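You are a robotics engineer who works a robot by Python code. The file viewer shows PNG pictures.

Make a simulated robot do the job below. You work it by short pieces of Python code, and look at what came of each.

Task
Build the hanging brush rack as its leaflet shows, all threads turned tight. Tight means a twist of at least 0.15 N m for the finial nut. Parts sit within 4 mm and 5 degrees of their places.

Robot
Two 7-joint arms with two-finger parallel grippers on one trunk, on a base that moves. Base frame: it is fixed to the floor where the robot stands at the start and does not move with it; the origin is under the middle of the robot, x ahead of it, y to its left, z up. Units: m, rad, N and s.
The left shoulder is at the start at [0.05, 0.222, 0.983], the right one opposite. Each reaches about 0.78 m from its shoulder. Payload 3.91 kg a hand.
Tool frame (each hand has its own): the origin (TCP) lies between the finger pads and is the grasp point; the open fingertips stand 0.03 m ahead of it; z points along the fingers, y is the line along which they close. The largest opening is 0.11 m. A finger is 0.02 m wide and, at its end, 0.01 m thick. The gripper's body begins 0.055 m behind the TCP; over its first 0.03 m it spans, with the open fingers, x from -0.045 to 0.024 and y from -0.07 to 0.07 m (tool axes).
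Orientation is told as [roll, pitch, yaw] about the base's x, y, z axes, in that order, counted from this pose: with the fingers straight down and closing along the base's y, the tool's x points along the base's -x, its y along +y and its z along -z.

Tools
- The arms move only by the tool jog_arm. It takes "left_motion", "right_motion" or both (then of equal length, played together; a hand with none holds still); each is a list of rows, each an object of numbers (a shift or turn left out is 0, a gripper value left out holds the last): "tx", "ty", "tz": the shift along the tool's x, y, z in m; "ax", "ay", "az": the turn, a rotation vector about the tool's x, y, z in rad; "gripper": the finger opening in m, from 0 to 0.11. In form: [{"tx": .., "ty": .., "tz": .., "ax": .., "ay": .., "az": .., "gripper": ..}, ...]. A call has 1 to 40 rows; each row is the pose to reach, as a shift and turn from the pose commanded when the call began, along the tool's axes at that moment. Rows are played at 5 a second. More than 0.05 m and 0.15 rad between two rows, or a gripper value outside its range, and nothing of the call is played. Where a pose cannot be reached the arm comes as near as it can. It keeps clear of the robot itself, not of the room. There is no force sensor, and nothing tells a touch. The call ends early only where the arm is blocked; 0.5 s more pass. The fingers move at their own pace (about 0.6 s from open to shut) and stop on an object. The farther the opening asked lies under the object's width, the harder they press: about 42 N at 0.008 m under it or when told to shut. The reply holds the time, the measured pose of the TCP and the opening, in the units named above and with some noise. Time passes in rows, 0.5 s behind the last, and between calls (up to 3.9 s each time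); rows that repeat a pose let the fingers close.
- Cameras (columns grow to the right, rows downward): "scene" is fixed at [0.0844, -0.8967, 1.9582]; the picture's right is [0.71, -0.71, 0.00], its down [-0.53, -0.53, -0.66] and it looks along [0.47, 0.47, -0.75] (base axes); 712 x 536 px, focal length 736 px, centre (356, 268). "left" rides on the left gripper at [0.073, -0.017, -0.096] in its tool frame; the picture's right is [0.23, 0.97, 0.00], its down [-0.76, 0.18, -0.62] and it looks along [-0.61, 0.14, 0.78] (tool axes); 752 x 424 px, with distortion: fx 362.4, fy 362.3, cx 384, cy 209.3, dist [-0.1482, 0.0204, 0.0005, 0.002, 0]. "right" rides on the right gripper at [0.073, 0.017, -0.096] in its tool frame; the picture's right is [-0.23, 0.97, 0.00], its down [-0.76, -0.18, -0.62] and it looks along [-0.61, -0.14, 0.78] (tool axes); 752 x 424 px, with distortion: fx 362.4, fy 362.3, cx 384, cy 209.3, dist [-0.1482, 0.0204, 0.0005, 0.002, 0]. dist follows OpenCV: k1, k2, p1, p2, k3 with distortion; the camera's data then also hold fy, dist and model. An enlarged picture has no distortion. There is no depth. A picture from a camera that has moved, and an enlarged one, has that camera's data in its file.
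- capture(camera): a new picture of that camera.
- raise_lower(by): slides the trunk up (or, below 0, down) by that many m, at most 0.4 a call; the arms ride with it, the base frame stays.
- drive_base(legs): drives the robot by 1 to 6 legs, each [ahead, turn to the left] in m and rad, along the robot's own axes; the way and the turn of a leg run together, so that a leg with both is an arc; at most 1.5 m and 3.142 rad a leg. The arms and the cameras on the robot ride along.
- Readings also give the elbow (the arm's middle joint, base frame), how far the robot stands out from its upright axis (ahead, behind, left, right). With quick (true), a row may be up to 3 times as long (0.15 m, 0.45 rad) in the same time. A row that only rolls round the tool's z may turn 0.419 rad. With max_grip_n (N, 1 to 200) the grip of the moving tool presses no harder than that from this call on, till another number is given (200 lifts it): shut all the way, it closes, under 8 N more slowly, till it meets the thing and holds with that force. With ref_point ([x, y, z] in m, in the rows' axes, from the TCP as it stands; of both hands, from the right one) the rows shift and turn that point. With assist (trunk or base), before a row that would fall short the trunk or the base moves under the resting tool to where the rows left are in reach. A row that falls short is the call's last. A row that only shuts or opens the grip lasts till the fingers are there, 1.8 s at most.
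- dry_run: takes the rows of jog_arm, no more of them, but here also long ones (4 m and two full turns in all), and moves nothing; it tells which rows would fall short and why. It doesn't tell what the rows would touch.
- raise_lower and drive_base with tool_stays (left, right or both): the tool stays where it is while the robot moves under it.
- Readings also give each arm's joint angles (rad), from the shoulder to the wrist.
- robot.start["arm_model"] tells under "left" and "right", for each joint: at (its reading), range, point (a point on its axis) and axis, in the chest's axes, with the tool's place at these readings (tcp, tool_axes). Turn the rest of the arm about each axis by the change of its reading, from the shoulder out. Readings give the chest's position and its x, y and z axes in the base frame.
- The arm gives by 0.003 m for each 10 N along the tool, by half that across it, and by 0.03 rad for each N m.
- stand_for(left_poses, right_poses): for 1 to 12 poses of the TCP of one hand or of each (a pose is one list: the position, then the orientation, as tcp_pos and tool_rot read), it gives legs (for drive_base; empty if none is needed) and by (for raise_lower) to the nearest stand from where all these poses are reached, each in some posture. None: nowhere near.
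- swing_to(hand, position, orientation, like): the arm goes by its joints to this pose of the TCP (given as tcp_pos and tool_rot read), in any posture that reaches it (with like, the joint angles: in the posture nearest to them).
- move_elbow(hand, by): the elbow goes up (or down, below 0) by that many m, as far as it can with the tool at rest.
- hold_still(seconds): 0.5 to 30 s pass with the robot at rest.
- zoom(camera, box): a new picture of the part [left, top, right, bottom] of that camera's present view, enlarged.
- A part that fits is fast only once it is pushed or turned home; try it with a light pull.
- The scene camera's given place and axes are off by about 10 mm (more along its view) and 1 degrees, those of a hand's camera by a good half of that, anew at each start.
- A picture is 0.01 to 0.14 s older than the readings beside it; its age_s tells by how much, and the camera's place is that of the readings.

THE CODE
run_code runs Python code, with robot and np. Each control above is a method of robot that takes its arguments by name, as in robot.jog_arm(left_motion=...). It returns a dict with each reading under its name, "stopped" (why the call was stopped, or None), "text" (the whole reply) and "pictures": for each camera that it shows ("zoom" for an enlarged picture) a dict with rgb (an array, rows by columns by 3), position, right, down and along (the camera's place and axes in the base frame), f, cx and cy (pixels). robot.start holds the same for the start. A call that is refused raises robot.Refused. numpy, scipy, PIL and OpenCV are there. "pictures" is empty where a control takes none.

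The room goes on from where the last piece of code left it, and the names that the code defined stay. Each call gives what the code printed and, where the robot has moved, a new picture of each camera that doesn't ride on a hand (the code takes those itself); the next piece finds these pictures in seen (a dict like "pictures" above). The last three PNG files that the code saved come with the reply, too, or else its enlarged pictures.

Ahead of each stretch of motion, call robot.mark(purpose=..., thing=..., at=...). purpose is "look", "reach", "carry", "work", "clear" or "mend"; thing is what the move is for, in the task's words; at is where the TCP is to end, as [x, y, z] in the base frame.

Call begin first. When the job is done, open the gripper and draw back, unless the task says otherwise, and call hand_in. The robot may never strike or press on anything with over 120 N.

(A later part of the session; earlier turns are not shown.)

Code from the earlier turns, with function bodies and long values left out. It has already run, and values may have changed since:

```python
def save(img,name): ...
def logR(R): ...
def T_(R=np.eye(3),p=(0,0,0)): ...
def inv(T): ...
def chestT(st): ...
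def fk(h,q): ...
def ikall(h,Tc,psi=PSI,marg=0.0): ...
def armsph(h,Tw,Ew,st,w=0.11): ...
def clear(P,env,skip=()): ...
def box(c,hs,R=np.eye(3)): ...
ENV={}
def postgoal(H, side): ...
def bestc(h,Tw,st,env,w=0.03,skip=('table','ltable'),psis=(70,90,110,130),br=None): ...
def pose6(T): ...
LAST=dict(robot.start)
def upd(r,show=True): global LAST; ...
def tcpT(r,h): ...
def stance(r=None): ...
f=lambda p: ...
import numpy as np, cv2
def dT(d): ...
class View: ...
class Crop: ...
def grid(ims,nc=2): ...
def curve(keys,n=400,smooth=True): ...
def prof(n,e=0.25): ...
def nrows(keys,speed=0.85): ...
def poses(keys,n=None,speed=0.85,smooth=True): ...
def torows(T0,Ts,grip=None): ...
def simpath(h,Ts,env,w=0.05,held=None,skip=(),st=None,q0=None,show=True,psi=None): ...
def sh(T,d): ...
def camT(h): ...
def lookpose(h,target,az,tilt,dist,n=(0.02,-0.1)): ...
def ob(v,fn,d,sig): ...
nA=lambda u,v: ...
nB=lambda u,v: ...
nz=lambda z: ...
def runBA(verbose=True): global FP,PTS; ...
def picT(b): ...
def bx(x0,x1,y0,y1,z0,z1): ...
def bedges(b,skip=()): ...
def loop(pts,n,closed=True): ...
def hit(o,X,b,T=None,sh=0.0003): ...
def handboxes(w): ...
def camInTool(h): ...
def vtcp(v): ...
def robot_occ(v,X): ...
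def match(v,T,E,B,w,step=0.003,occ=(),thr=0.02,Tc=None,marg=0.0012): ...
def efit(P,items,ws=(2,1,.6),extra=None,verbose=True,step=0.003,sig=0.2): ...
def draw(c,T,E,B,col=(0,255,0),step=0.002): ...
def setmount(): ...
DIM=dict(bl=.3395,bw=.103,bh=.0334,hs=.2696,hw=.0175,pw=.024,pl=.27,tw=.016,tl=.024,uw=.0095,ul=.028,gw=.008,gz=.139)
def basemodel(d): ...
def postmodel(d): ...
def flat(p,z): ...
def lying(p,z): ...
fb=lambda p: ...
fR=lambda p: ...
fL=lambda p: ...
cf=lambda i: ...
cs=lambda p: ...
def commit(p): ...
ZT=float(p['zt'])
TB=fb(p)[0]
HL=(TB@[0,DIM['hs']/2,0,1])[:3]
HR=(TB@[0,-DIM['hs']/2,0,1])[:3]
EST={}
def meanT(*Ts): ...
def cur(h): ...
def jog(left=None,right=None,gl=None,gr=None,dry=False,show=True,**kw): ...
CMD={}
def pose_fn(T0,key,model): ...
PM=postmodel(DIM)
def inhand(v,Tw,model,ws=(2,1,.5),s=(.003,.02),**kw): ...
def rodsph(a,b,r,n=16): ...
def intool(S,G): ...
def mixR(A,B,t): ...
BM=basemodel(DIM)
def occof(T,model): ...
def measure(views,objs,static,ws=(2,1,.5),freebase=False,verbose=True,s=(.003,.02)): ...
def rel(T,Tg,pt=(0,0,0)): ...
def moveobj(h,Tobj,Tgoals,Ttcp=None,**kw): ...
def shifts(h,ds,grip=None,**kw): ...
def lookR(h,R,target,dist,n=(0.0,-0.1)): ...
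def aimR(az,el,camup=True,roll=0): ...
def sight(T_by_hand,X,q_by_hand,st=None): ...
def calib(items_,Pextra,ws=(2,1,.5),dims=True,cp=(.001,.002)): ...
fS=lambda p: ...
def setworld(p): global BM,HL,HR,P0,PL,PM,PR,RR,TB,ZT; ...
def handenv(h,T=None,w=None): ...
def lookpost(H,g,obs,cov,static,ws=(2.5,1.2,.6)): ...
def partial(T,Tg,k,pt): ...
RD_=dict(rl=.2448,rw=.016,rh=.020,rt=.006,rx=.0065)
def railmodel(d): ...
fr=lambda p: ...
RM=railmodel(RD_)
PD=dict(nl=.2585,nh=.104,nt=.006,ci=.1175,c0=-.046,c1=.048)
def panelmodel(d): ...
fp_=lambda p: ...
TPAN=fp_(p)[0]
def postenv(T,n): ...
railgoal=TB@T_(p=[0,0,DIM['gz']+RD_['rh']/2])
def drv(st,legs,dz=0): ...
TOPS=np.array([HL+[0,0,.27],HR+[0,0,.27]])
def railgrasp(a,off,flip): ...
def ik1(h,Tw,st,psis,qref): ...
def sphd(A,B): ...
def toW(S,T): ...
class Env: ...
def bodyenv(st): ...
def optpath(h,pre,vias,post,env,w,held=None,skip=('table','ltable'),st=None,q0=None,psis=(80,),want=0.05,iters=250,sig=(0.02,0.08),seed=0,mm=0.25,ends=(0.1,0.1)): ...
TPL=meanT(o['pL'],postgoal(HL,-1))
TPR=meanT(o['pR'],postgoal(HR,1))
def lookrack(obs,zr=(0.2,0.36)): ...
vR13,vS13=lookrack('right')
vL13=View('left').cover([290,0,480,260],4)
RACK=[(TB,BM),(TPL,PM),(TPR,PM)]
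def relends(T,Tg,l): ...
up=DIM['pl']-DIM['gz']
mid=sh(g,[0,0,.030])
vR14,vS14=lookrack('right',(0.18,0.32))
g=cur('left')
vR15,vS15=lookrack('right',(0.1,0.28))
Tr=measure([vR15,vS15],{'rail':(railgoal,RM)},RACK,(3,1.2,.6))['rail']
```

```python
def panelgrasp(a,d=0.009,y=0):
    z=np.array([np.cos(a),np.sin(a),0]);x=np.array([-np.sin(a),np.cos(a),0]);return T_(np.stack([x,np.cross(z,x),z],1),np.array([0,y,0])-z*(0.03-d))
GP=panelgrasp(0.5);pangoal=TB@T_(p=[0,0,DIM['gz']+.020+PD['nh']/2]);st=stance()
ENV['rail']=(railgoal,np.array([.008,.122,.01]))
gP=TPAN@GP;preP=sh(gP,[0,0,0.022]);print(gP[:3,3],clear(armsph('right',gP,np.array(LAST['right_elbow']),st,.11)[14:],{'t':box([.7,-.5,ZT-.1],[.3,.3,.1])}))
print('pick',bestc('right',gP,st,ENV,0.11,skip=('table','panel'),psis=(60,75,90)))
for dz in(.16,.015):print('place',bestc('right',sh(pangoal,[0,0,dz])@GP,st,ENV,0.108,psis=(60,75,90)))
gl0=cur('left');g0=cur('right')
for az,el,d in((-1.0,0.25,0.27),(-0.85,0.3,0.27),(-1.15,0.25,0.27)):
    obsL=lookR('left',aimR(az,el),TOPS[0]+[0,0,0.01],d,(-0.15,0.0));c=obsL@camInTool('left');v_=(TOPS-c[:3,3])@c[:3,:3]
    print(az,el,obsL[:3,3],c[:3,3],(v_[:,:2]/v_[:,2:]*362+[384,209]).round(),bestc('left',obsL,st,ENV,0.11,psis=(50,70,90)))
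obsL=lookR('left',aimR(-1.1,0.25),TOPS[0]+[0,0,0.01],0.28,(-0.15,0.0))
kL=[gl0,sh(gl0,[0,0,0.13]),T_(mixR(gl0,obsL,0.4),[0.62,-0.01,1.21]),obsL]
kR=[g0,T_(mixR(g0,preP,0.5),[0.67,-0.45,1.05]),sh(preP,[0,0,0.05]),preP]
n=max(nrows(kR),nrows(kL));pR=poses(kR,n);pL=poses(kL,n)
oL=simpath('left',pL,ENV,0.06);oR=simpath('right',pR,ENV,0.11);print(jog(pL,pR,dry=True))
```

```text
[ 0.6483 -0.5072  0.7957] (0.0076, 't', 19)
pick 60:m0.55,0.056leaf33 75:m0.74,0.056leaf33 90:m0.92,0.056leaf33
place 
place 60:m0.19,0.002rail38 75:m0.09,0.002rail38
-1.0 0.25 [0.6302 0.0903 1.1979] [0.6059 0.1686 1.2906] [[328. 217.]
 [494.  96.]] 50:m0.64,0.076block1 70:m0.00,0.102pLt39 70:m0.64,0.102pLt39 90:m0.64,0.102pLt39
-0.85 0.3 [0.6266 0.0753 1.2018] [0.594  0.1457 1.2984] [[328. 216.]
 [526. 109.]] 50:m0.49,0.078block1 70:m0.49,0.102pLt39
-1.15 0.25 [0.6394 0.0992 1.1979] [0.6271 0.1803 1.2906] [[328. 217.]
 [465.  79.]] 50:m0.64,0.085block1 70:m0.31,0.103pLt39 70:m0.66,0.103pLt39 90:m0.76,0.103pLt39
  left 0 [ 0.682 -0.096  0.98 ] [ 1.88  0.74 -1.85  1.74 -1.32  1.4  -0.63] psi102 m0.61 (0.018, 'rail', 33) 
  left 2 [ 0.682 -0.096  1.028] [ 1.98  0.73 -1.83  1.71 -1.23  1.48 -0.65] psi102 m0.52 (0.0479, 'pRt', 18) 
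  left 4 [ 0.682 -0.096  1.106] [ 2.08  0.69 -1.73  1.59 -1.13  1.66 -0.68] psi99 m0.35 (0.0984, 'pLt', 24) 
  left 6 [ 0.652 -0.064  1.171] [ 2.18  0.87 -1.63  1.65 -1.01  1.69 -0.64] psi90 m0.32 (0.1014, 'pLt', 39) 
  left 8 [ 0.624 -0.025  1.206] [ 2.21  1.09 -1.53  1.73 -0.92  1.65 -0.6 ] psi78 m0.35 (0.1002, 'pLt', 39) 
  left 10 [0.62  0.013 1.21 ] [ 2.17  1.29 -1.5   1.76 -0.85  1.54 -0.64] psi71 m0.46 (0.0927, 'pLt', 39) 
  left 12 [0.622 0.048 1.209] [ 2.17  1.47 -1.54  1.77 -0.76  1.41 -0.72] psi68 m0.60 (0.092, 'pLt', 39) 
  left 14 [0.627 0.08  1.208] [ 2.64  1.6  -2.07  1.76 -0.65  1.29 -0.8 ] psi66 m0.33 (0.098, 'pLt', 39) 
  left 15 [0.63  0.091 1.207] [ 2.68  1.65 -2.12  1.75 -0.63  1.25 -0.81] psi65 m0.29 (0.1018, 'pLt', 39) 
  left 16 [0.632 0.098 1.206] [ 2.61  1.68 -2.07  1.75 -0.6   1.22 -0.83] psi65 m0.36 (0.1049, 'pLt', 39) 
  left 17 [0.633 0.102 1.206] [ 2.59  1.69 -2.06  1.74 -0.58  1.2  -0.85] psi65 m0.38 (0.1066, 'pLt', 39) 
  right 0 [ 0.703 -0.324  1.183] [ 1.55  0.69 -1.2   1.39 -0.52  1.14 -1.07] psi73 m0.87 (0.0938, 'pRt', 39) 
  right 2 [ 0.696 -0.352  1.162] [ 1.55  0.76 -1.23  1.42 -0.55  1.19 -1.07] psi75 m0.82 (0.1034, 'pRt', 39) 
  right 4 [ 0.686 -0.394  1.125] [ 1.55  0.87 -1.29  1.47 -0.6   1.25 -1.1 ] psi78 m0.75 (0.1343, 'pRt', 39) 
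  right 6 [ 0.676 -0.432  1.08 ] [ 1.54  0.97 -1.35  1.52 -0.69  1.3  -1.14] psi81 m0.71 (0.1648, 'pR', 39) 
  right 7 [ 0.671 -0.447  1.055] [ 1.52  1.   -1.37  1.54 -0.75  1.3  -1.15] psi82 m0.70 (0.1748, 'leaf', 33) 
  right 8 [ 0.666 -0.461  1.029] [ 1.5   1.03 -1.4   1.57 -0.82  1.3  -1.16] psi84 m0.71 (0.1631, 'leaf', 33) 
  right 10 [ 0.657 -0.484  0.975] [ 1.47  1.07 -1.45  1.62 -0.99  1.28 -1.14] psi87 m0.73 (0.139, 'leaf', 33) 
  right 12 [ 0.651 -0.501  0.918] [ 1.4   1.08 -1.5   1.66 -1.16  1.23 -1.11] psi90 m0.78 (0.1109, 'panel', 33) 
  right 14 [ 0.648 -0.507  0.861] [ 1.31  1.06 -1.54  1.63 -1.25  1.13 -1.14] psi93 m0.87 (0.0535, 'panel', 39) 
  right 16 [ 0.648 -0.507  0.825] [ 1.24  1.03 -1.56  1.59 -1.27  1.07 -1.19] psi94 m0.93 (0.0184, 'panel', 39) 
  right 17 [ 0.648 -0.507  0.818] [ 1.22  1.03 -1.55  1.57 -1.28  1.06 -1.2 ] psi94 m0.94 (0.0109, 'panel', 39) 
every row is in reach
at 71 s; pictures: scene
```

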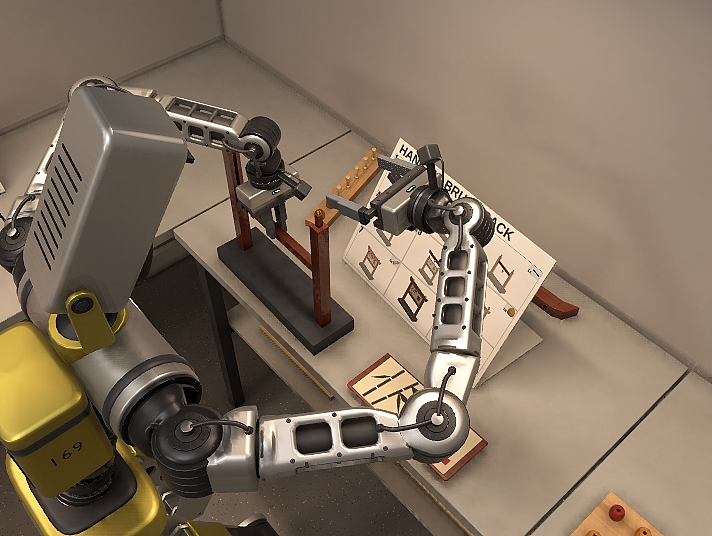

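```python
for a in(0.0,0.25,0.5,0.7):
    G=panelgrasp(a)
    for nm,T in(('pick',TPAN@G),('hover',sh(pangoal,[0,0,.155])@G),('low',sh(pangoal,[0,0,.015])@G)):
        print(a,nm,[(round(np.degrees(ps)),q.round(2).tolist(),round(float(m),2)) for ps,q,E,m in ikall('right',inv(chestT(st))@T,np.radians([30,55,80,105]),-0.5) if q[5]>0 and q[1]<1.9 and q[0]>-.5])
```

```text
0.0 pick [(30, [0.49, 0.38, -0.35, 1.65, -2.6, 1.98, -1.18], 0.03), (55, [0.68, 0.65, -0.75, 1.65, -2.23, 1.76, -0.93], 0.25), (80, [1.05, 0.82, -1.3, 1.65, -1.93, 1.48, -0.77], 0.53), (105, [1.5, 0.8, -1.94, 1.65, -1.66, 1.16, -0.7], 0.63)]
0.0 hover [(30, [0.87, -0.55, -1.05, 1.59, 2.27, 1.63, -0.75], -0.15), (55, [1.19, -0.42, -1.22, 1.59, 2.61, 1.83, -0.51], -0.02), (80, [1.51, -0.34, -1.41, 1.59, 3.01, 1.93, -0.2], -0.15), (105, [1.83, -0.32, -1.62, 1.59, -2.85, 1.91, 0.14], 0.01)]
0.0 low [(30, [0.65, -0.37, -1.26, 1.54, 2.16, 1.53, -0.45], 0.03), (55, [0.96, -0.31, -1.48, 1.54, 2.49, 1.76, -0.24], 0.09), (80, [1.27, -0.32, -1.7, 1.54, 2.87, 1.9, 0.05], -0.01), (105, [1.58, -0.39, -1.92, 1.54, -2.99, 1.91, 0.37], -0.13)]
0.25 pick [(30, [0.45, 0.44, -0.24, 1.62, -2.35, 1.88, -1.24], 0.13), (55, [0.61, 0.72, -0.63, 1.62, -2.02, 1.62, -1.05], 0.39), (80, [0.96, 0.91, -1.2, 1.62, -1.73, 1.32, -0.95], 0.69), (105, [1.47, 0.91, -1.91, 1.62, -1.44, 1.0, -0.95], 0.65)]
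0.25 hover [(30, [0.85, -0.41, -1.02, 1.8, 2.51, 1.48, -0.84], -0.01), (55, [1.17, -0.26, -1.19, 1.8, 2.77, 1.65, -0.54], 0.09), (80, [1.5, -0.17, -1.4, 1.8, 3.08, 1.73, -0.2], -0.22), (105, [1.83, -0.15, -1.63, 1.8, -2.89, 1.69, 0.15], -0.03)]
0.25 low [(30, [0.61, -0.21, -1.22, 1.75, 2.31, 1.31, -0.53], 0.19), (55, [0.94, -0.14, -1.46, 1.75, 2.55, 1.53, -0.28], 0.26), (80, [1.27, -0.14, -1.7, 1.75, 2.84, 1.68, 0.03], 0.03), (105, [1.59, -0.22, -1.93, 1.75, -3.12, 1.73, 0.37], -0.26)]
0.5 pick [(30, [0.41, 0.47, -0.14, 1.53, -2.12, 1.8, -1.33], 0.21), (55, [0.53, 0.75, -0.53, 1.53, -1.8, 1.51, -1.21], 0.49), (80, [0.86, 0.96, -1.1, 1.53, -1.49, 1.21, -1.19], 0.8), (105, [1.39, 0.99, -1.86, 1.53, -1.13, 0.91, -1.28], 0.71)]
0.5 hover [(30, [0.84, -0.28, -0.95, 1.94, 2.8, 1.32, -0.93], 0.06), (55, [1.15, -0.1, -1.14, 1.94, 2.97, 1.41, -0.57], -0.11), (80, [1.49, 0.01, -1.39, 1.94, -3.13, 1.44, -0.2], -0.26), (105, [1.84, 0.03, -1.65, 1.94, -2.94, 1.4, 0.16], -0.08)]
0.5 low [(30, [0.59, -0.07, -1.14, 1.88, 2.54, 1.05, -0.65], 0.33), (55, [0.92, 0.03, -1.4, 1.88, 2.65, 1.24, -0.32], 0.21), (80, [1.27, 0.04, -1.68, 1.88, 2.81, 1.38, 0.02], 0.05), (105, [1.6, -0.05, -1.95, 1.88, 3.01, 1.46, 0.37], -0.15)]
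0.7 pick [(30, [0.39, 0.48, -0.08, 1.43, -1.94, 1.75, -1.42], 0.26), (55, [0.48, 0.75, -0.47, 1.43, -1.61, 1.47, -1.37], 0.54), (80, [0.77, 0.96, -1.02, 1.43, -1.27, 1.18, -1.41], 0.83), (105, [1.28, 1.01, -1.78, 1.43, -0.86, 0.93, -1.57], 0.78)]
0.7 hover [(30, [0.85, -0.18, -0.87, 1.99, 3.08, 1.17, -1.02], -0.21), (55, [1.15, 0.02, -1.1, 1.99, -3.13, 1.18, -0.62], -0.27), (80, [1.49, 0.14, -1.37, 1.99, -3.05, 1.16, -0.22], -0.19), (105, [1.85, 0.16, -1.68, 1.99, -2.99, 1.12, 0.18], -0.13)]
0.7 low [(30, [0.58, 0.01, -1.05, 1.93, 2.8, 0.83, -0.81], 0.07), (55, [0.91, 0.14, -1.34, 1.93, 2.76, 0.96, -0.38], 0.1), (80, [1.26, 0.17, -1.65, 1.93, 2.8, 1.09, 0.02], 0.06), (105, [1.61, 0.09, -1.96, 1.93, 2.89, 1.2, 0.4], -0.02)]
at 71 s; pictures: none, as the robot has not moved
```

```python
def panelgrasp(a,d=0.009,y=0):
    z=np.array([np.cos(a),np.sin(a),0]);x=-np.array([-np.sin(a),np.cos(a),0]);return T_(np.stack([x,np.cross(z,x),z],1),np.array([0,y,0])-z*(0.03-d))
def sols(h,T,st,psis,f=lambda q:q[5]<0 and q[1]<1.9 and q[0]>-.6,env=None,w=.11,skip=('table',)):
    C=chestT(st);return [(round(np.degrees(ps)),q.round(2).tolist(),round(float(m),2),clear(armsph(h,T,(C@np.r_[E,1])[:3],st,w),env or ENV,skip)) for ps,q,E,m in ikall(h,inv(C)@T,np.radians(psis),-0.2) if f(q)]
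GP=panelgrasp(0.45);gP=TPAN@GP;preP=sh(gP,[0,0,0.022])
for nm,T in(('pick',gP),('hover',sh(pangoal,[0,0,.155])@GP),('low',sh(pangoal,[0,0,.015])@GP)):
    print(nm);[print('  ',s) for s in sols('right',T,st,[40,60,80,100],skip=('table','panel','rail'))]
def swingsim(h,q0,q1,env,w=.11,st=None,held=None):
    st=st or stance();C=chestT(st);out=[]
    for t in np.linspace(0,1,15):
        T,S,E,W=fk(h,np.array(q0)*(1-t)+np.array(q1)*t);T=C@T;P=armsph(h,T,(C@np.r_[E,1])[:3],st,w)
        if held is not None:P=np.vstack([P,toW(held,T)])
        out.append((T[:3,3].round(2).tolist(),clear(P,env)))
    return out
for dz,dx,dy in((0.12,0,0),(0.15,-0.04,-0.04),(0.08,-0.02,0)):
    Tt=sh(gP,[dx,dy,dz]);q1=[s for s in sols('right',Tt,st,[80])][0][1];o=swingsim('right',LAST['right_joint angles'],q1,{**ENV,**handenv('left')});print(dz,q1,min(x[1] for x in o));print(o[::2])
```

```text
pick
   (40, [0.45, 0.58, -0.3, 1.55, 1.11, -1.7, -1.24], 0.3, (0.0563, 'leaf', 39))
   (60, [0.59, 0.8, -0.64, 1.55, 1.36, -1.47, -1.16], 0.54, (0.0563, 'leaf', 39))
   (80, [0.88, 0.95, -1.12, 1.55, 1.6, -1.22, -1.14], 0.78, (0.0563, 'leaf', 39))
   (100, [1.3, 0.99, -1.72, 1.55, 1.87, -0.98, -1.18], 0.84, (0.0563, 'leaf', 39))
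hover
   (40, [0.96, -0.23, -1.03, 1.92, -0.33, -1.41, -0.77], 0.17, (0.0607, 'pRt', 18))
   (60, [1.22, -0.11, -1.2, 1.92, -0.17, -1.48, -0.49], 0.3, (0.0607, 'pRt', 18))
   (80, [1.49, -0.03, -1.39, 1.92, -0.0, -1.51, -0.2], 0.37, (0.0607, 'pRt', 18))
   (100, [1.77, -0.01, -1.59, 1.92, 0.17, -1.48, 0.09], 0.39, (0.0607, 'pRt', 18))
low
   (40, [0.72, -0.05, -1.26, 1.86, -0.61, -1.19, -0.5], 0.35, (0.0434, 'pR', 18))
   (60, [0.99, 0.0, -1.47, 1.86, -0.48, -1.34, -0.24], 0.41, (0.0434, 'pR', 18))
   (80, [1.27, 0.0, -1.69, 1.86, -0.33, -1.45, 0.02], 0.4, (0.0434, 'pR', 18))
   (100, [1.54, -0.06, -1.89, 1.86, -0.15, -1.51, 0.3], 0.34, (0.0434, 'pR', 18))
0.12 [1.18, 1.05, -1.18, 1.69, 1.76, -1.39, -1.0] (0.0484, 'leaf', 39)
[([0.7, -0.32, 1.19], (0.0941, 'pRt', 39)), ([0.74, -0.34, 1.24], (0.1553, 'pRt', 39)), ([0.8, -0.38, 1.25], (0.1903, 'leaf', 28)), ([0.84, -0.44, 1.21], (0.1328, 'leaf', 30)), ([0.86, -0.49, 1.13], (0.0584, 'leaf', 33)), ([0.83, -0.52, 1.03], (0.0583, 'leaf', 33)), ([0.75, -0.52, 0.95], (0.0545, 'leaf', 39)), ([0.65, -0.51, 0.92], (0.1077, 'panel', 33))]
0.15 [1.12, 1.22, -1.05, 1.81, 1.83, -1.46, -1.04] (0.0736, 'leaf', 33)
[([0.7, -0.32, 1.19], (0.0941, 'pRt', 39)), ([0.74, -0.35, 1.24], (0.1641, 'pRt', 39)), ([0.79, -0.4, 1.26], (0.1994, 'leaf', 28)), ([0.83, -0.47, 1.22], (0.1463, 'leaf', 30)), ([0.84, -0.53, 1.14], (0.0774, 'leaf', 33)), ([0.8, -0.55, 1.05], (0.0855, 'leaf', 33)), ([0.72, -0.55, 0.98], (0.0923, 'leaf', 39)), ([0.61, -0.54, 0.95], (0.1387, 'panel', 39))]
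0.08 [1.0, 1.08, -1.09, 1.76, 1.69, -1.33, -1.01] (0.0455, 'leaf', 39)
[([0.7, -0.32, 1.19], (0.0941, 'pRt', 39)), ([0.74, -0.34, 1.23], (0.148, 'pRt', 39)), ([0.79, -0.38, 1.23], (0.1796, 'leaf', 28)), ([0.83, -0.44, 1.19], (0.1184, 'leaf', 30)), ([0.85, -0.49, 1.1], (0.0529, 'leaf', 33)), ([0.81, -0.51, 1.0], (0.0543, 'leaf', 39)), ([0.74, -0.51, 0.92], (0.0523, 'leaf', 39)), ([0.63, -0.51, 0.88], (0.0705, 'panel', 39))]
at 71 s; pictures: none, as the robot has not moved
```

```python
robot.mark(purpose="clear",thing="rail",at=obsL[:3,3].round(3).tolist())
r=shifts('left',[(0,0,2.5),(0,0,5),(0,0,5)],[0,0,0.04])
gl0=cur('left');kL=[gl0,sh(gl0,[0,0,0.13]),T_(mixR(gl0,obsL,0.4),[0.62,-0.01,1.21]),obsL];pL=poses(kL)
r=jog(left=pL,gl=[0.04]*5+[0.11]*(len(pL)-5))
def swing(h,T,like):
    p6=pose6(T);EST.pop(h,None);r=upd(robot.swing_to(hand=h,position=p6[:3],orientation=p6[3:],like=[float(x) for x in like]));CMD[h]=T;return r
robot.mark(purpose="reach",thing="panel",at=gP[:3,3].round(3).tolist())
Tt=sh(gP,[-0.04,-0.04,0.15]);r=swing('right',Tt,sols('right',Tt,stance(),[80])[0][1])
vL16,vS16=lookrack('left',(0.1,0.32));vR16=View('right')
o=measure([vL16,vS16],{'rail':(sh(railgoal,[0,0,.001]),RM),'pL':(TPL,PM),'pR':(TPR,PM)},[(TB,BM)],(3,1.2,.6));relends(o['rail'],railgoal,.125);rel(o['pL'],postgoal(HL,-1),(0,0,.27));rel(o['pR'],postgoal(HR,1),(0,0,.27))
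save(np.vstack([vL16.base['rgb'],vR16.base['rgb']]),'a.png')
save(grid([draw(draw(v.at(TOPS[0]+[0,0,-.11],0.12,(800,600)),o['rail'],*RM),o['pL'],*PM,col=(0,255,255)) for v in(vS16,)]+[vS16.at(TOPS[0]+[0,0,-.11],0.12,(800,600),0.7)]),'b.png')
```

```text
t 71.8 stopped None base [0.2174, -0.2313, -0.075] chest [0.2159, -0.2304, 1.125] out [0.572, 0.293, 0.476, 0.465]
  left [0.6819, -0.0982, 0.9649] [-0.012, 0.08, 1.477] w 0.0396 q [1.854, 0.738, -1.847, 1.751, -1.344, 1.382, -0.623] psi 102
  right [0.7046, -0.3174, 1.1869] [0.01, 1.367, -1.518] w 0.1101 q [1.553, 0.674, -1.204, 1.382, -0.506, 1.124, -1.068] psi 73
   err left [-0.3 -1.8 -9.3] [ 0.  2. -1.]
t 75.9 stopped None base [0.2174, -0.2313, -0.075] chest [0.214, -0.2323, 1.1245] out [0.572, 0.293, 0.581, 0.464]
  left [0.6353, 0.1024, 1.2075] [0.013, 1.313, 2.06] w 0.11 q [2.018, 1.665, -1.534, 1.738, -0.518, 1.173, -0.887] psi 69
  right [0.7046, -0.3173, 1.1869] [0.011, 1.367, -1.515] w 0.1101 q [1.557, 0.674, -1.204, 1.381, -0.506, 1.126, -1.066] psi 73
   err left [1.9 0.7 1.6] [5. 6. 6.]
t 80.4 stopped None base [0.2174, -0.2313, -0.075] chest [0.2141, -0.2316, 1.128] out [0.485, 0.293, 0.581, 0.564]
  left [0.6353, 0.1022, 1.2076] [0.011, 1.313, 2.055] w 0.11 q [2.176, 1.67, -1.686, 1.742, -0.536, 1.178, -0.878] psi 68
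  right [0.6081, -0.5452, 0.9469] [-0.001, -0.45, 1.504] w 0.1101 q [1.105, 1.229, -1.035, 1.81, 1.831, -1.464, -1.04] psi 80
fit [('left', 46, 81, 0.42), ('left', 27, 60, 0.18), ('left', 100, 198, 0.31), ('left', 52, 55, 0.05), ('scene', 93, 97, 0.1), ('scene', 199, 200, 0.09), ('scene', 119, 120, 0.09), ('scene', 84, 84, 0.05)]
 view left [ 0.83 -0.31 -0.53 -0.86  3.08 -1.2 ]
  rail shift [ -1.1    8.09   2.02 -44.14   6.11 -22.75] sd [0.41 0.32 0.81 7.35 7.76 3.89]
  pL shift [ 0.74 -0.47  1.18  0.53 -0.05 -2.2 ] sd [0.36 0.2  0.32 0.7  1.17 5.58]
  pR shift [-1.52  1.19  0.74  3.32  1.89  3.5 ] sd [0.31 0.19 0.23 0.88 1.39 6.1 ]
  offset in rack axes mm [ 1.72  7.94 -2.5 ] rot mrad [-44.1   6.1 -22.7]
  offset in rack axes mm [-3.93  8.25  8.55] rot mrad [-44.1   6.1 -22.7]
  offset in rack axes mm [-0.55 -0.64  1.24] rot mrad [ 0.4 -0.3 -2.1]
  offset in rack axes mm [-0.37 -1.16  0.89] rot mrad [-0.9  3.2  8.1]
at 80 s; pictures: scene, a.png, b.png
```

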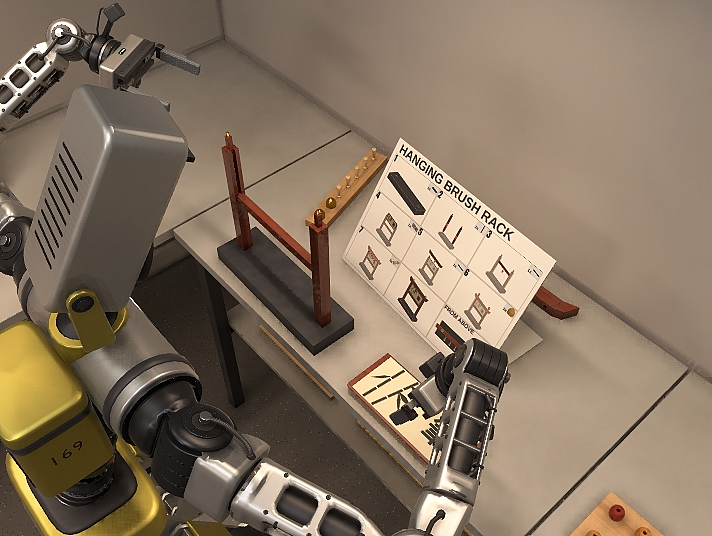

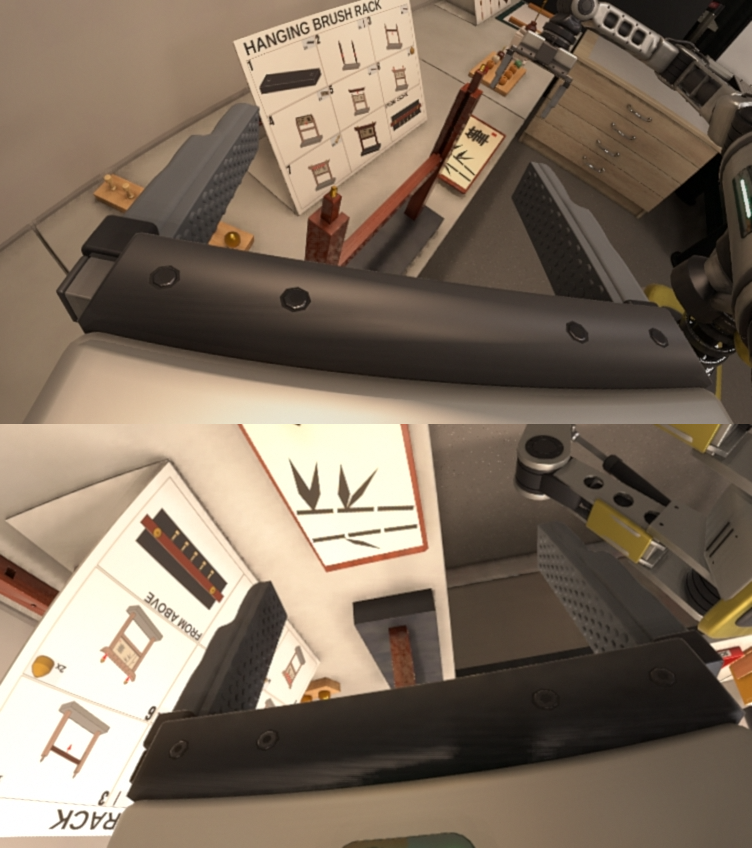

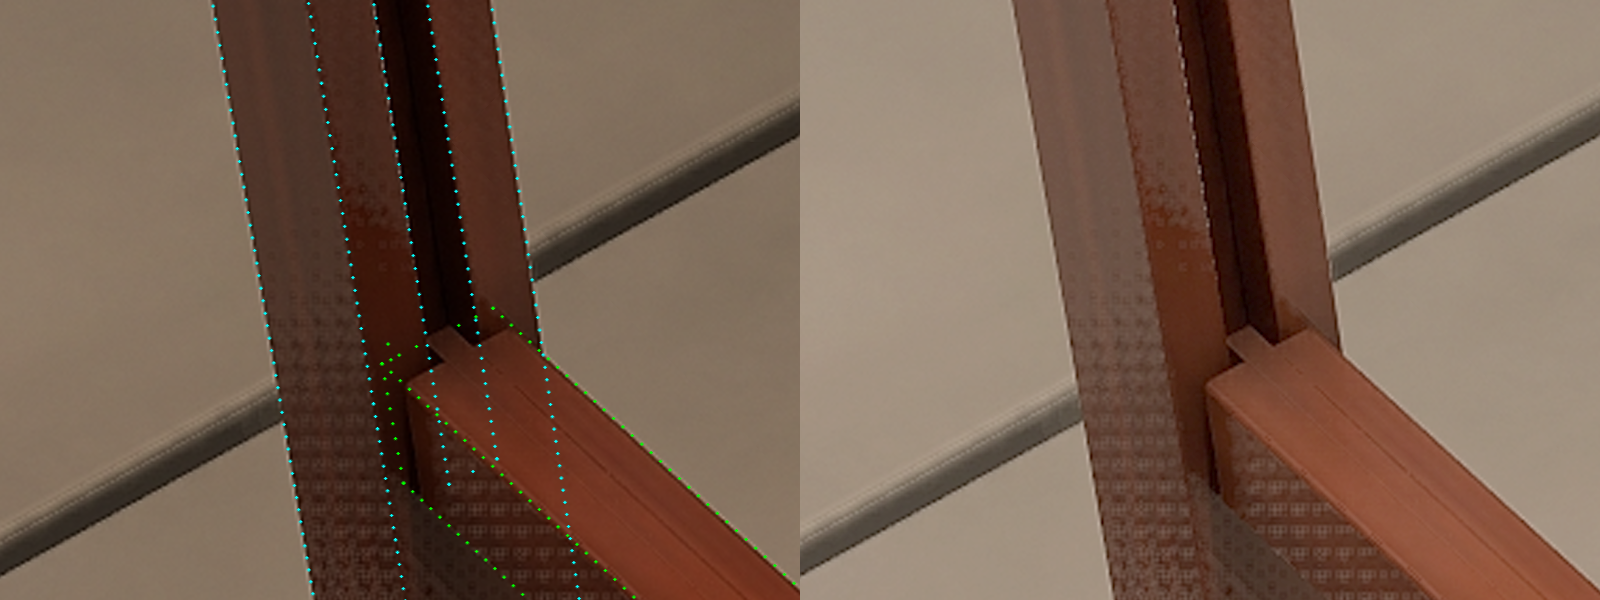

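```python
def fitview(v,static,ws=(5,2.5,1,.5),s=(.0012,.003),verbose=True):
    items=[(v,(lambda p,T=T,m=m:(T,*m)),lambda p:v.T(None,p['v']),sum([occof(T2,m2) for j,(T2,m2) in enumerate(static) if j!=i],[])) for i,(T,m) in enumerate(static)]
    p,sd,M=efit({'v':(np.zeros(6),[s[0]]*3+[s[1]]*3)},items,ws,verbose=verbose);v.d=p['v'];print(' view',v.cam,(v.d*1e3).round(2))
fitview(vL16,RACK)
RD_['rh']=.0197;RM=railmodel(RD_);railgoal=TB@T_(p=[0,0,DIM['gz']+.01])
save(grid([draw(draw(draw(draw(vL16.at(HL/2+HR/2+[0,0.03,.2],0.33,(1000,800)),railgoal,*RM),TPL,*PM,col=(0,255,255)),TPR,*PM,col=(0,255,255)),TB,*BM,col=(255,255,0)),draw(vS16.at(railgoal[:3,3],0.27,(1000,800)),railgoal,*RM)]),'a.png')
```

```text
fit [('left', 58, 64, 0.29), ('left', 59, 59, 0.11), ('left', 208, 219, 0.09)]
 view left [ 3.36  1.08  2.42  0.82  0.31 -0.85]
at 80 s; pictures: a.png
```

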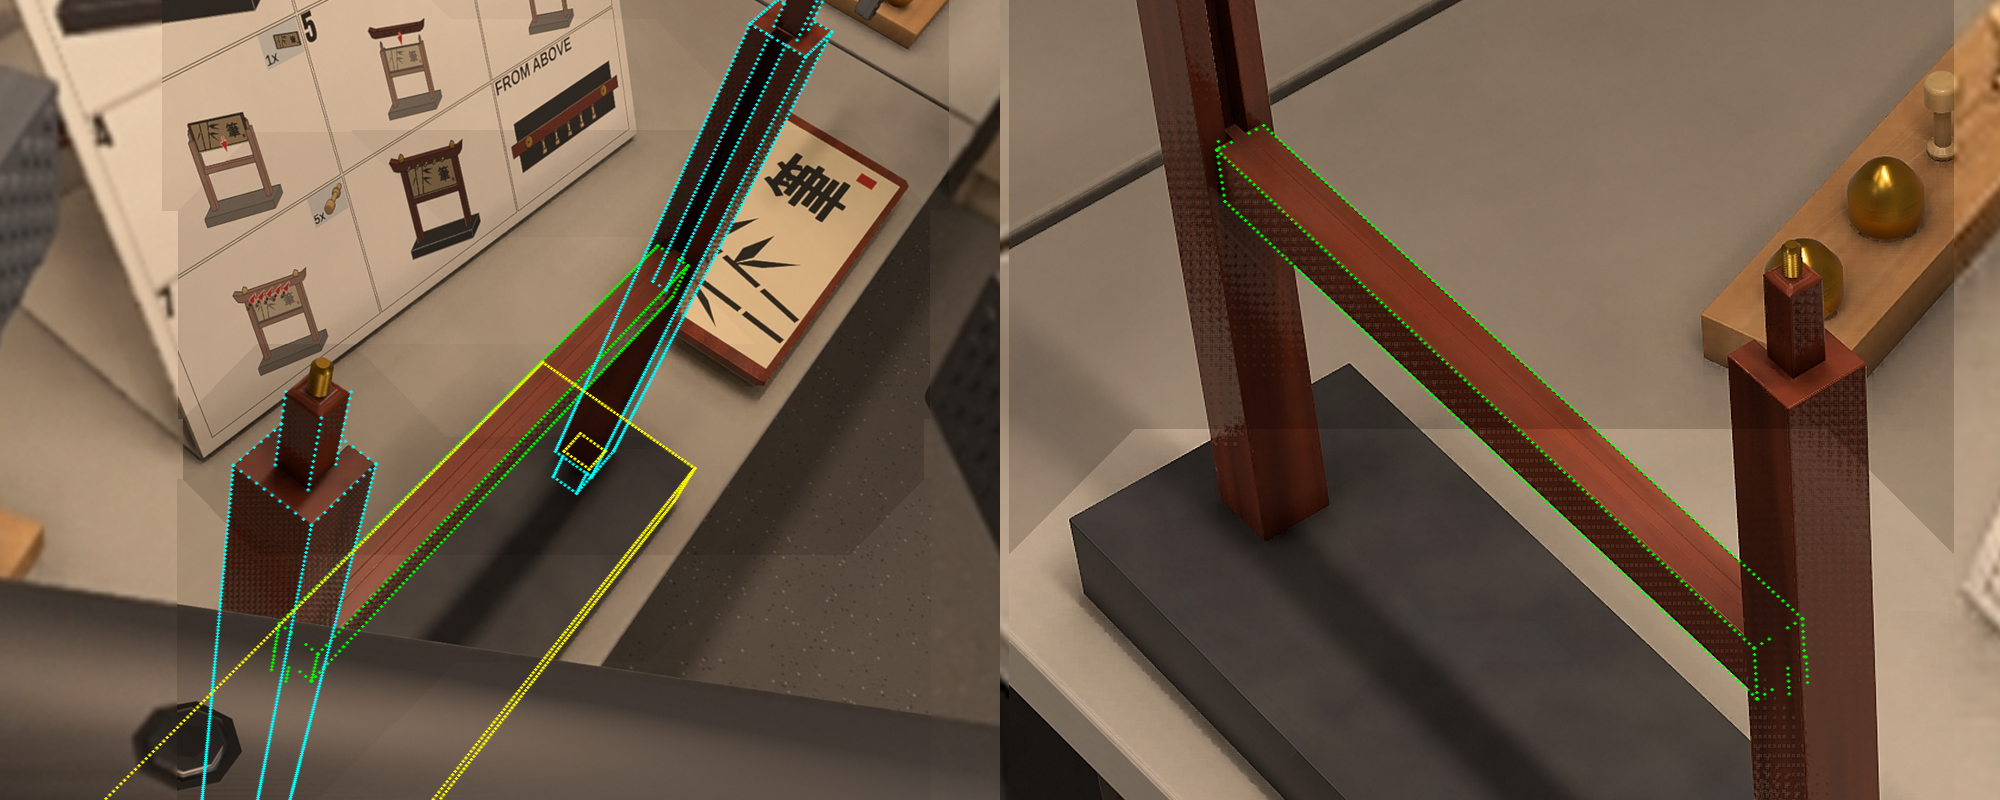

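```python
def panelmodel(d):
    t=d['nt']/2;l=d['nl']/2;h=d['nh']/2;b=bx(-t,t,-l,l,-h+.004,h)
    E=bedges(b,['-z'])+loop([(-t,-d['ci'],d['c0']),(-t,d['ci'],d['c0']),(-t,d['ci'],d['c1']),(-t,-d['ci'],d['c1'])],[-1,0,0])
    return E,[b]
NM=panelmodel(PD)
vR16.cover([230,0,470,260],4);fitview(vR16,[(TPAN,NM),(TB,BM)]);EST['right']=vtcp(vR16);print(EST['right'][:3,3],tcpT(LAST,'right')[:3,3])
pR=poses([EST['right'],sh(preP,[0,0,0.03]),preP],speed=0.7);r=jog(right=pR)
vR17=View('right').cover([200,0,600,260],4);fitview(vR17,[(TPAN,NM)]);D=inv(gP)@vtcp(vR17);print(D[:3,3]*1e3,logR(D[:3,:3])*1e3)
c=draw(vR17.crop([0.02,-0.25],1300,(1700,800)),TPAN,*NM,step=.004)
for s in(1,-1):c.line([(vtcp(vR17)@[x,s*.055,z,1])[:3] for x,z in[(.01,0),(.01,.03),(-.01,.03),(-.01,0)]],(0,255,255));c.line([(TPAN@[x,y,s*PD['nh']/2,1])[:3] for x,y in[(0,-.03),(0,.1)]],(255,255,0))
save(c.im,'a.png')
```

```text
fit [('right', 118, 118, 0.09), ('right', 123, 135, 0.12)]
 view right [-1.21  1.2   0.37  1.79  0.12 -2.02]
[ 0.6077 -0.5468  0.947 ] [ 0.6081 -0.5452  0.9469]
t 81.9 stopped None base [0.2174, -0.2313, -0.075] chest [0.2141, -0.2316, 1.128] out [0.522, 0.293, 0.581, 0.528]
  left [0.6354, 0.1021, 1.2077] [0.011, 1.313, 2.055] w 0.11 q [2.178, 1.67, -1.686, 1.742, -0.536, 1.178, -0.878] psi 68
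  right [0.6484, -0.5072, 0.8163] [0.001, -0.452, 1.506] w 0.1101 q [0.925, 0.981, -1.133, 1.588, 1.632, -1.244, -1.119] psi 81
   err right [ 0.1 -0.9 -1.9] [2. 1. 4.]
fit [('right', 126, 126, 0.09)]
 view right [-1.35  0.45  1.26 -1.74 -0.89 -0.3 ]
[ -8.0054   0.2152 -19.5701] [-0.732  -3.2761 -3.2119]
at 82 s; pictures: scene, a.png
```

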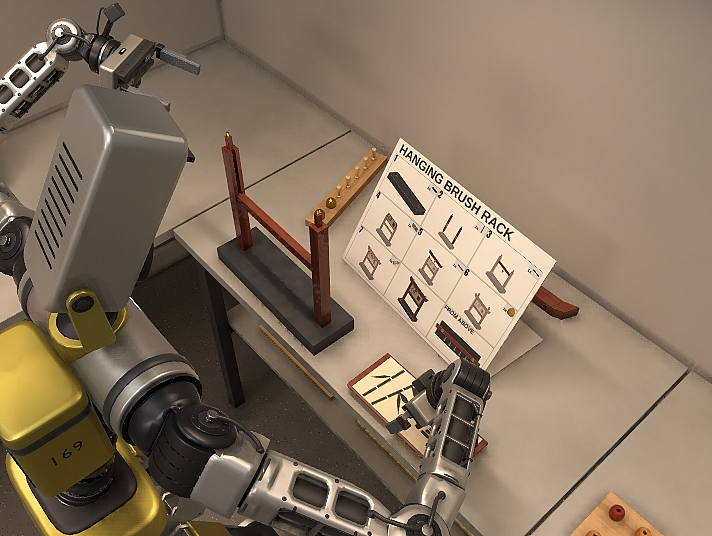

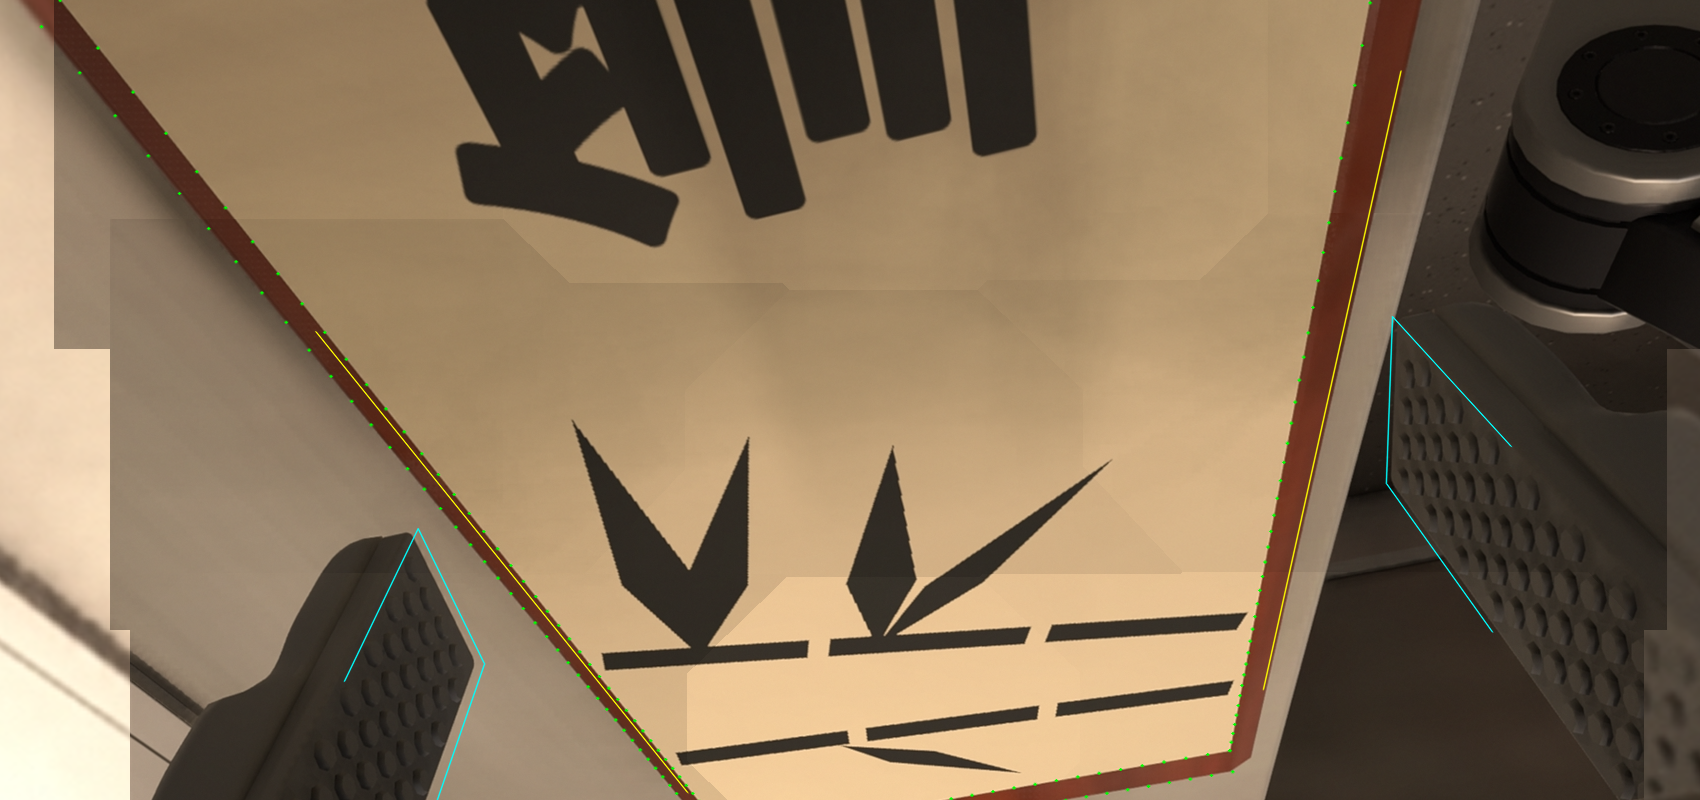

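```python
Tn=vtcp(vR17);EST['right']=Tn;yv=Tn[:3,1]*0.0003
r=jog(right=[sh(Tn,yv+[0,0,-d]) for d in(.001,.004,.007,.0095)])
vR18=View('right').cover([200,0,600,260],4);fitview(vR18,[(TPAN,NM)]);D=inv(gP)@vtcp(vR18);print(D[:3,3]*1e3,logR(D[:3,:3])*1e3,(vtcp(vR18)[:3,3]-gP[:3,3])*1e3)
c=draw(vR18.crop([0.02,-0.25],1300,(1700,800)),TPAN,*NM,step=.004);save(c.im,'a.png')
```

```text
t 83.0 stopped None base [0.2174, -0.2313, -0.075] chest [0.2141, -0.2316, 1.128] out [0.522, 0.293, 0.581, 0.526]
  left [0.6353, 0.1021, 1.2077] [0.009, 1.313, 2.055] w 0.11 q [2.178, 1.67, -1.686, 1.742, -0.536, 1.178, -0.878] psi 68
  right [0.6477, -0.5048, 0.8073] [0.001, -0.452, 1.504] w 0.1101 q [0.911, 0.969, -1.138, 1.578, 1.621, -1.229, -1.124] psi 81
   err right [-0.   2.8 -0.5] [-1.  2. -2.]
fit [('right', 93, 93, 0.02)]
 view right [-1.65  1.3   0.37 -0.5  -1.02 -0.78]
[ -5.8986  -0.0154 -10.6166] [ 0.6935 -2.1595 -2.4461] [ 0.0624  0.6909 12.1254]
at 83 s; pictures: scene, a.png
```

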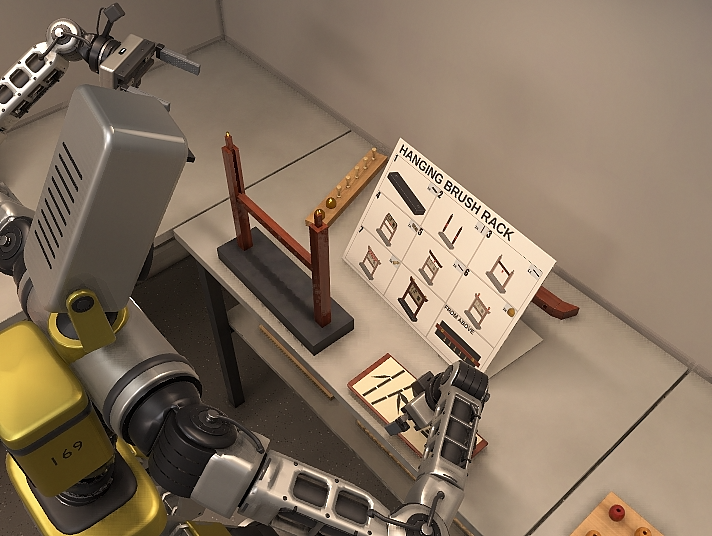

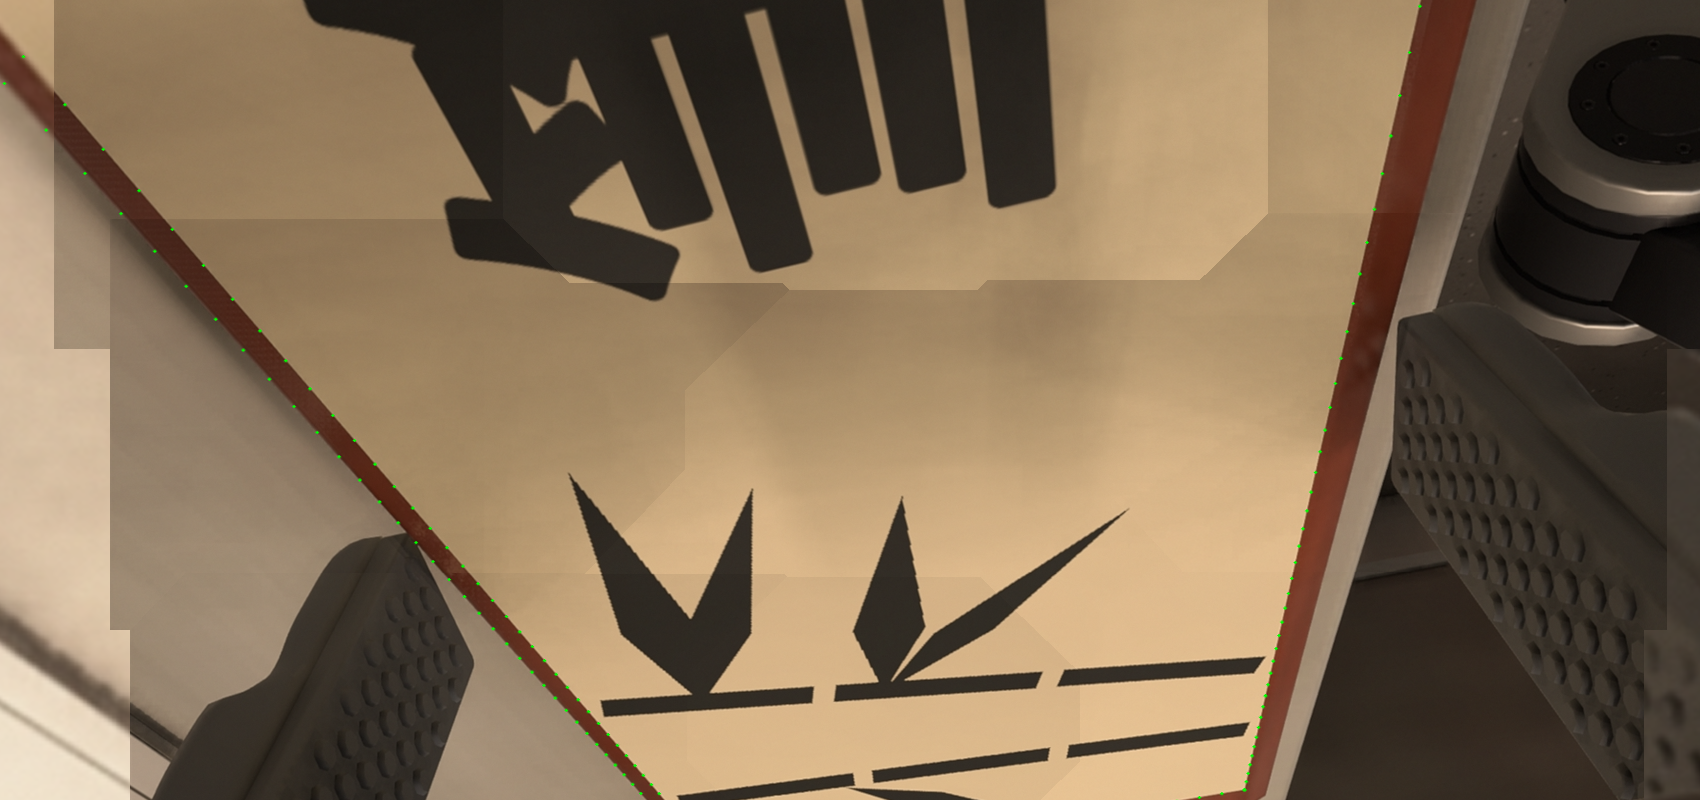

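```python
Tn=vtcp(vR18);EST['right']=Tn;yv=Tn[:3,1]*0.0005
r=jog(right=[sh(Tn,yv+[0,0,-d]) for d in(.001,.004,.008,.012)])
vR18=View('right').cover([200,0,600,260],4);fitview(vR18,[(TPAN,NM)]);D=inv(gP)@vtcp(vR18);print(D[:3,3]*1e3,logR(D[:3,:3])*1e3,(vtcp(vR18)[:3,3]-gP[:3,3])*1e3)
c=draw(vR18.crop([0.02,-0.2],1200,(1700,800)),TPAN,*NM,step=.004);save(c.im,'a.png')
```

```text
t 84.1 stopped None base [0.2174, -0.2313, -0.075] chest [0.2141, -0.2316, 1.128] out [0.521, 0.293, 0.581, 0.525]
  left [0.6353, 0.1022, 1.2077] [0.011, 1.313, 2.055] w 0.11 q [2.178, 1.67, -1.686, 1.742, -0.536, 1.178, -0.878] psi 68
  right [0.6478, -0.5047, 0.7965] [0.001, -0.452, 1.506] w 0.1101 q [0.892, 0.962, -1.143, 1.564, 1.613, -1.208, -1.138] psi 81
   err right [-0.1  0.9  0.2] [0. 3. 2.]
fit [('right', 51, 51, 0.03)]
 view right [-1.45  0.12  0.27 -0.49 -1.33 -0.37]
[-0.6543  0.8302 -0.5377] [-0.4698 -0.9108 -1.1344] [-0.8042  0.4108  0.7688]
at 84 s; pictures: scene, a.png
```

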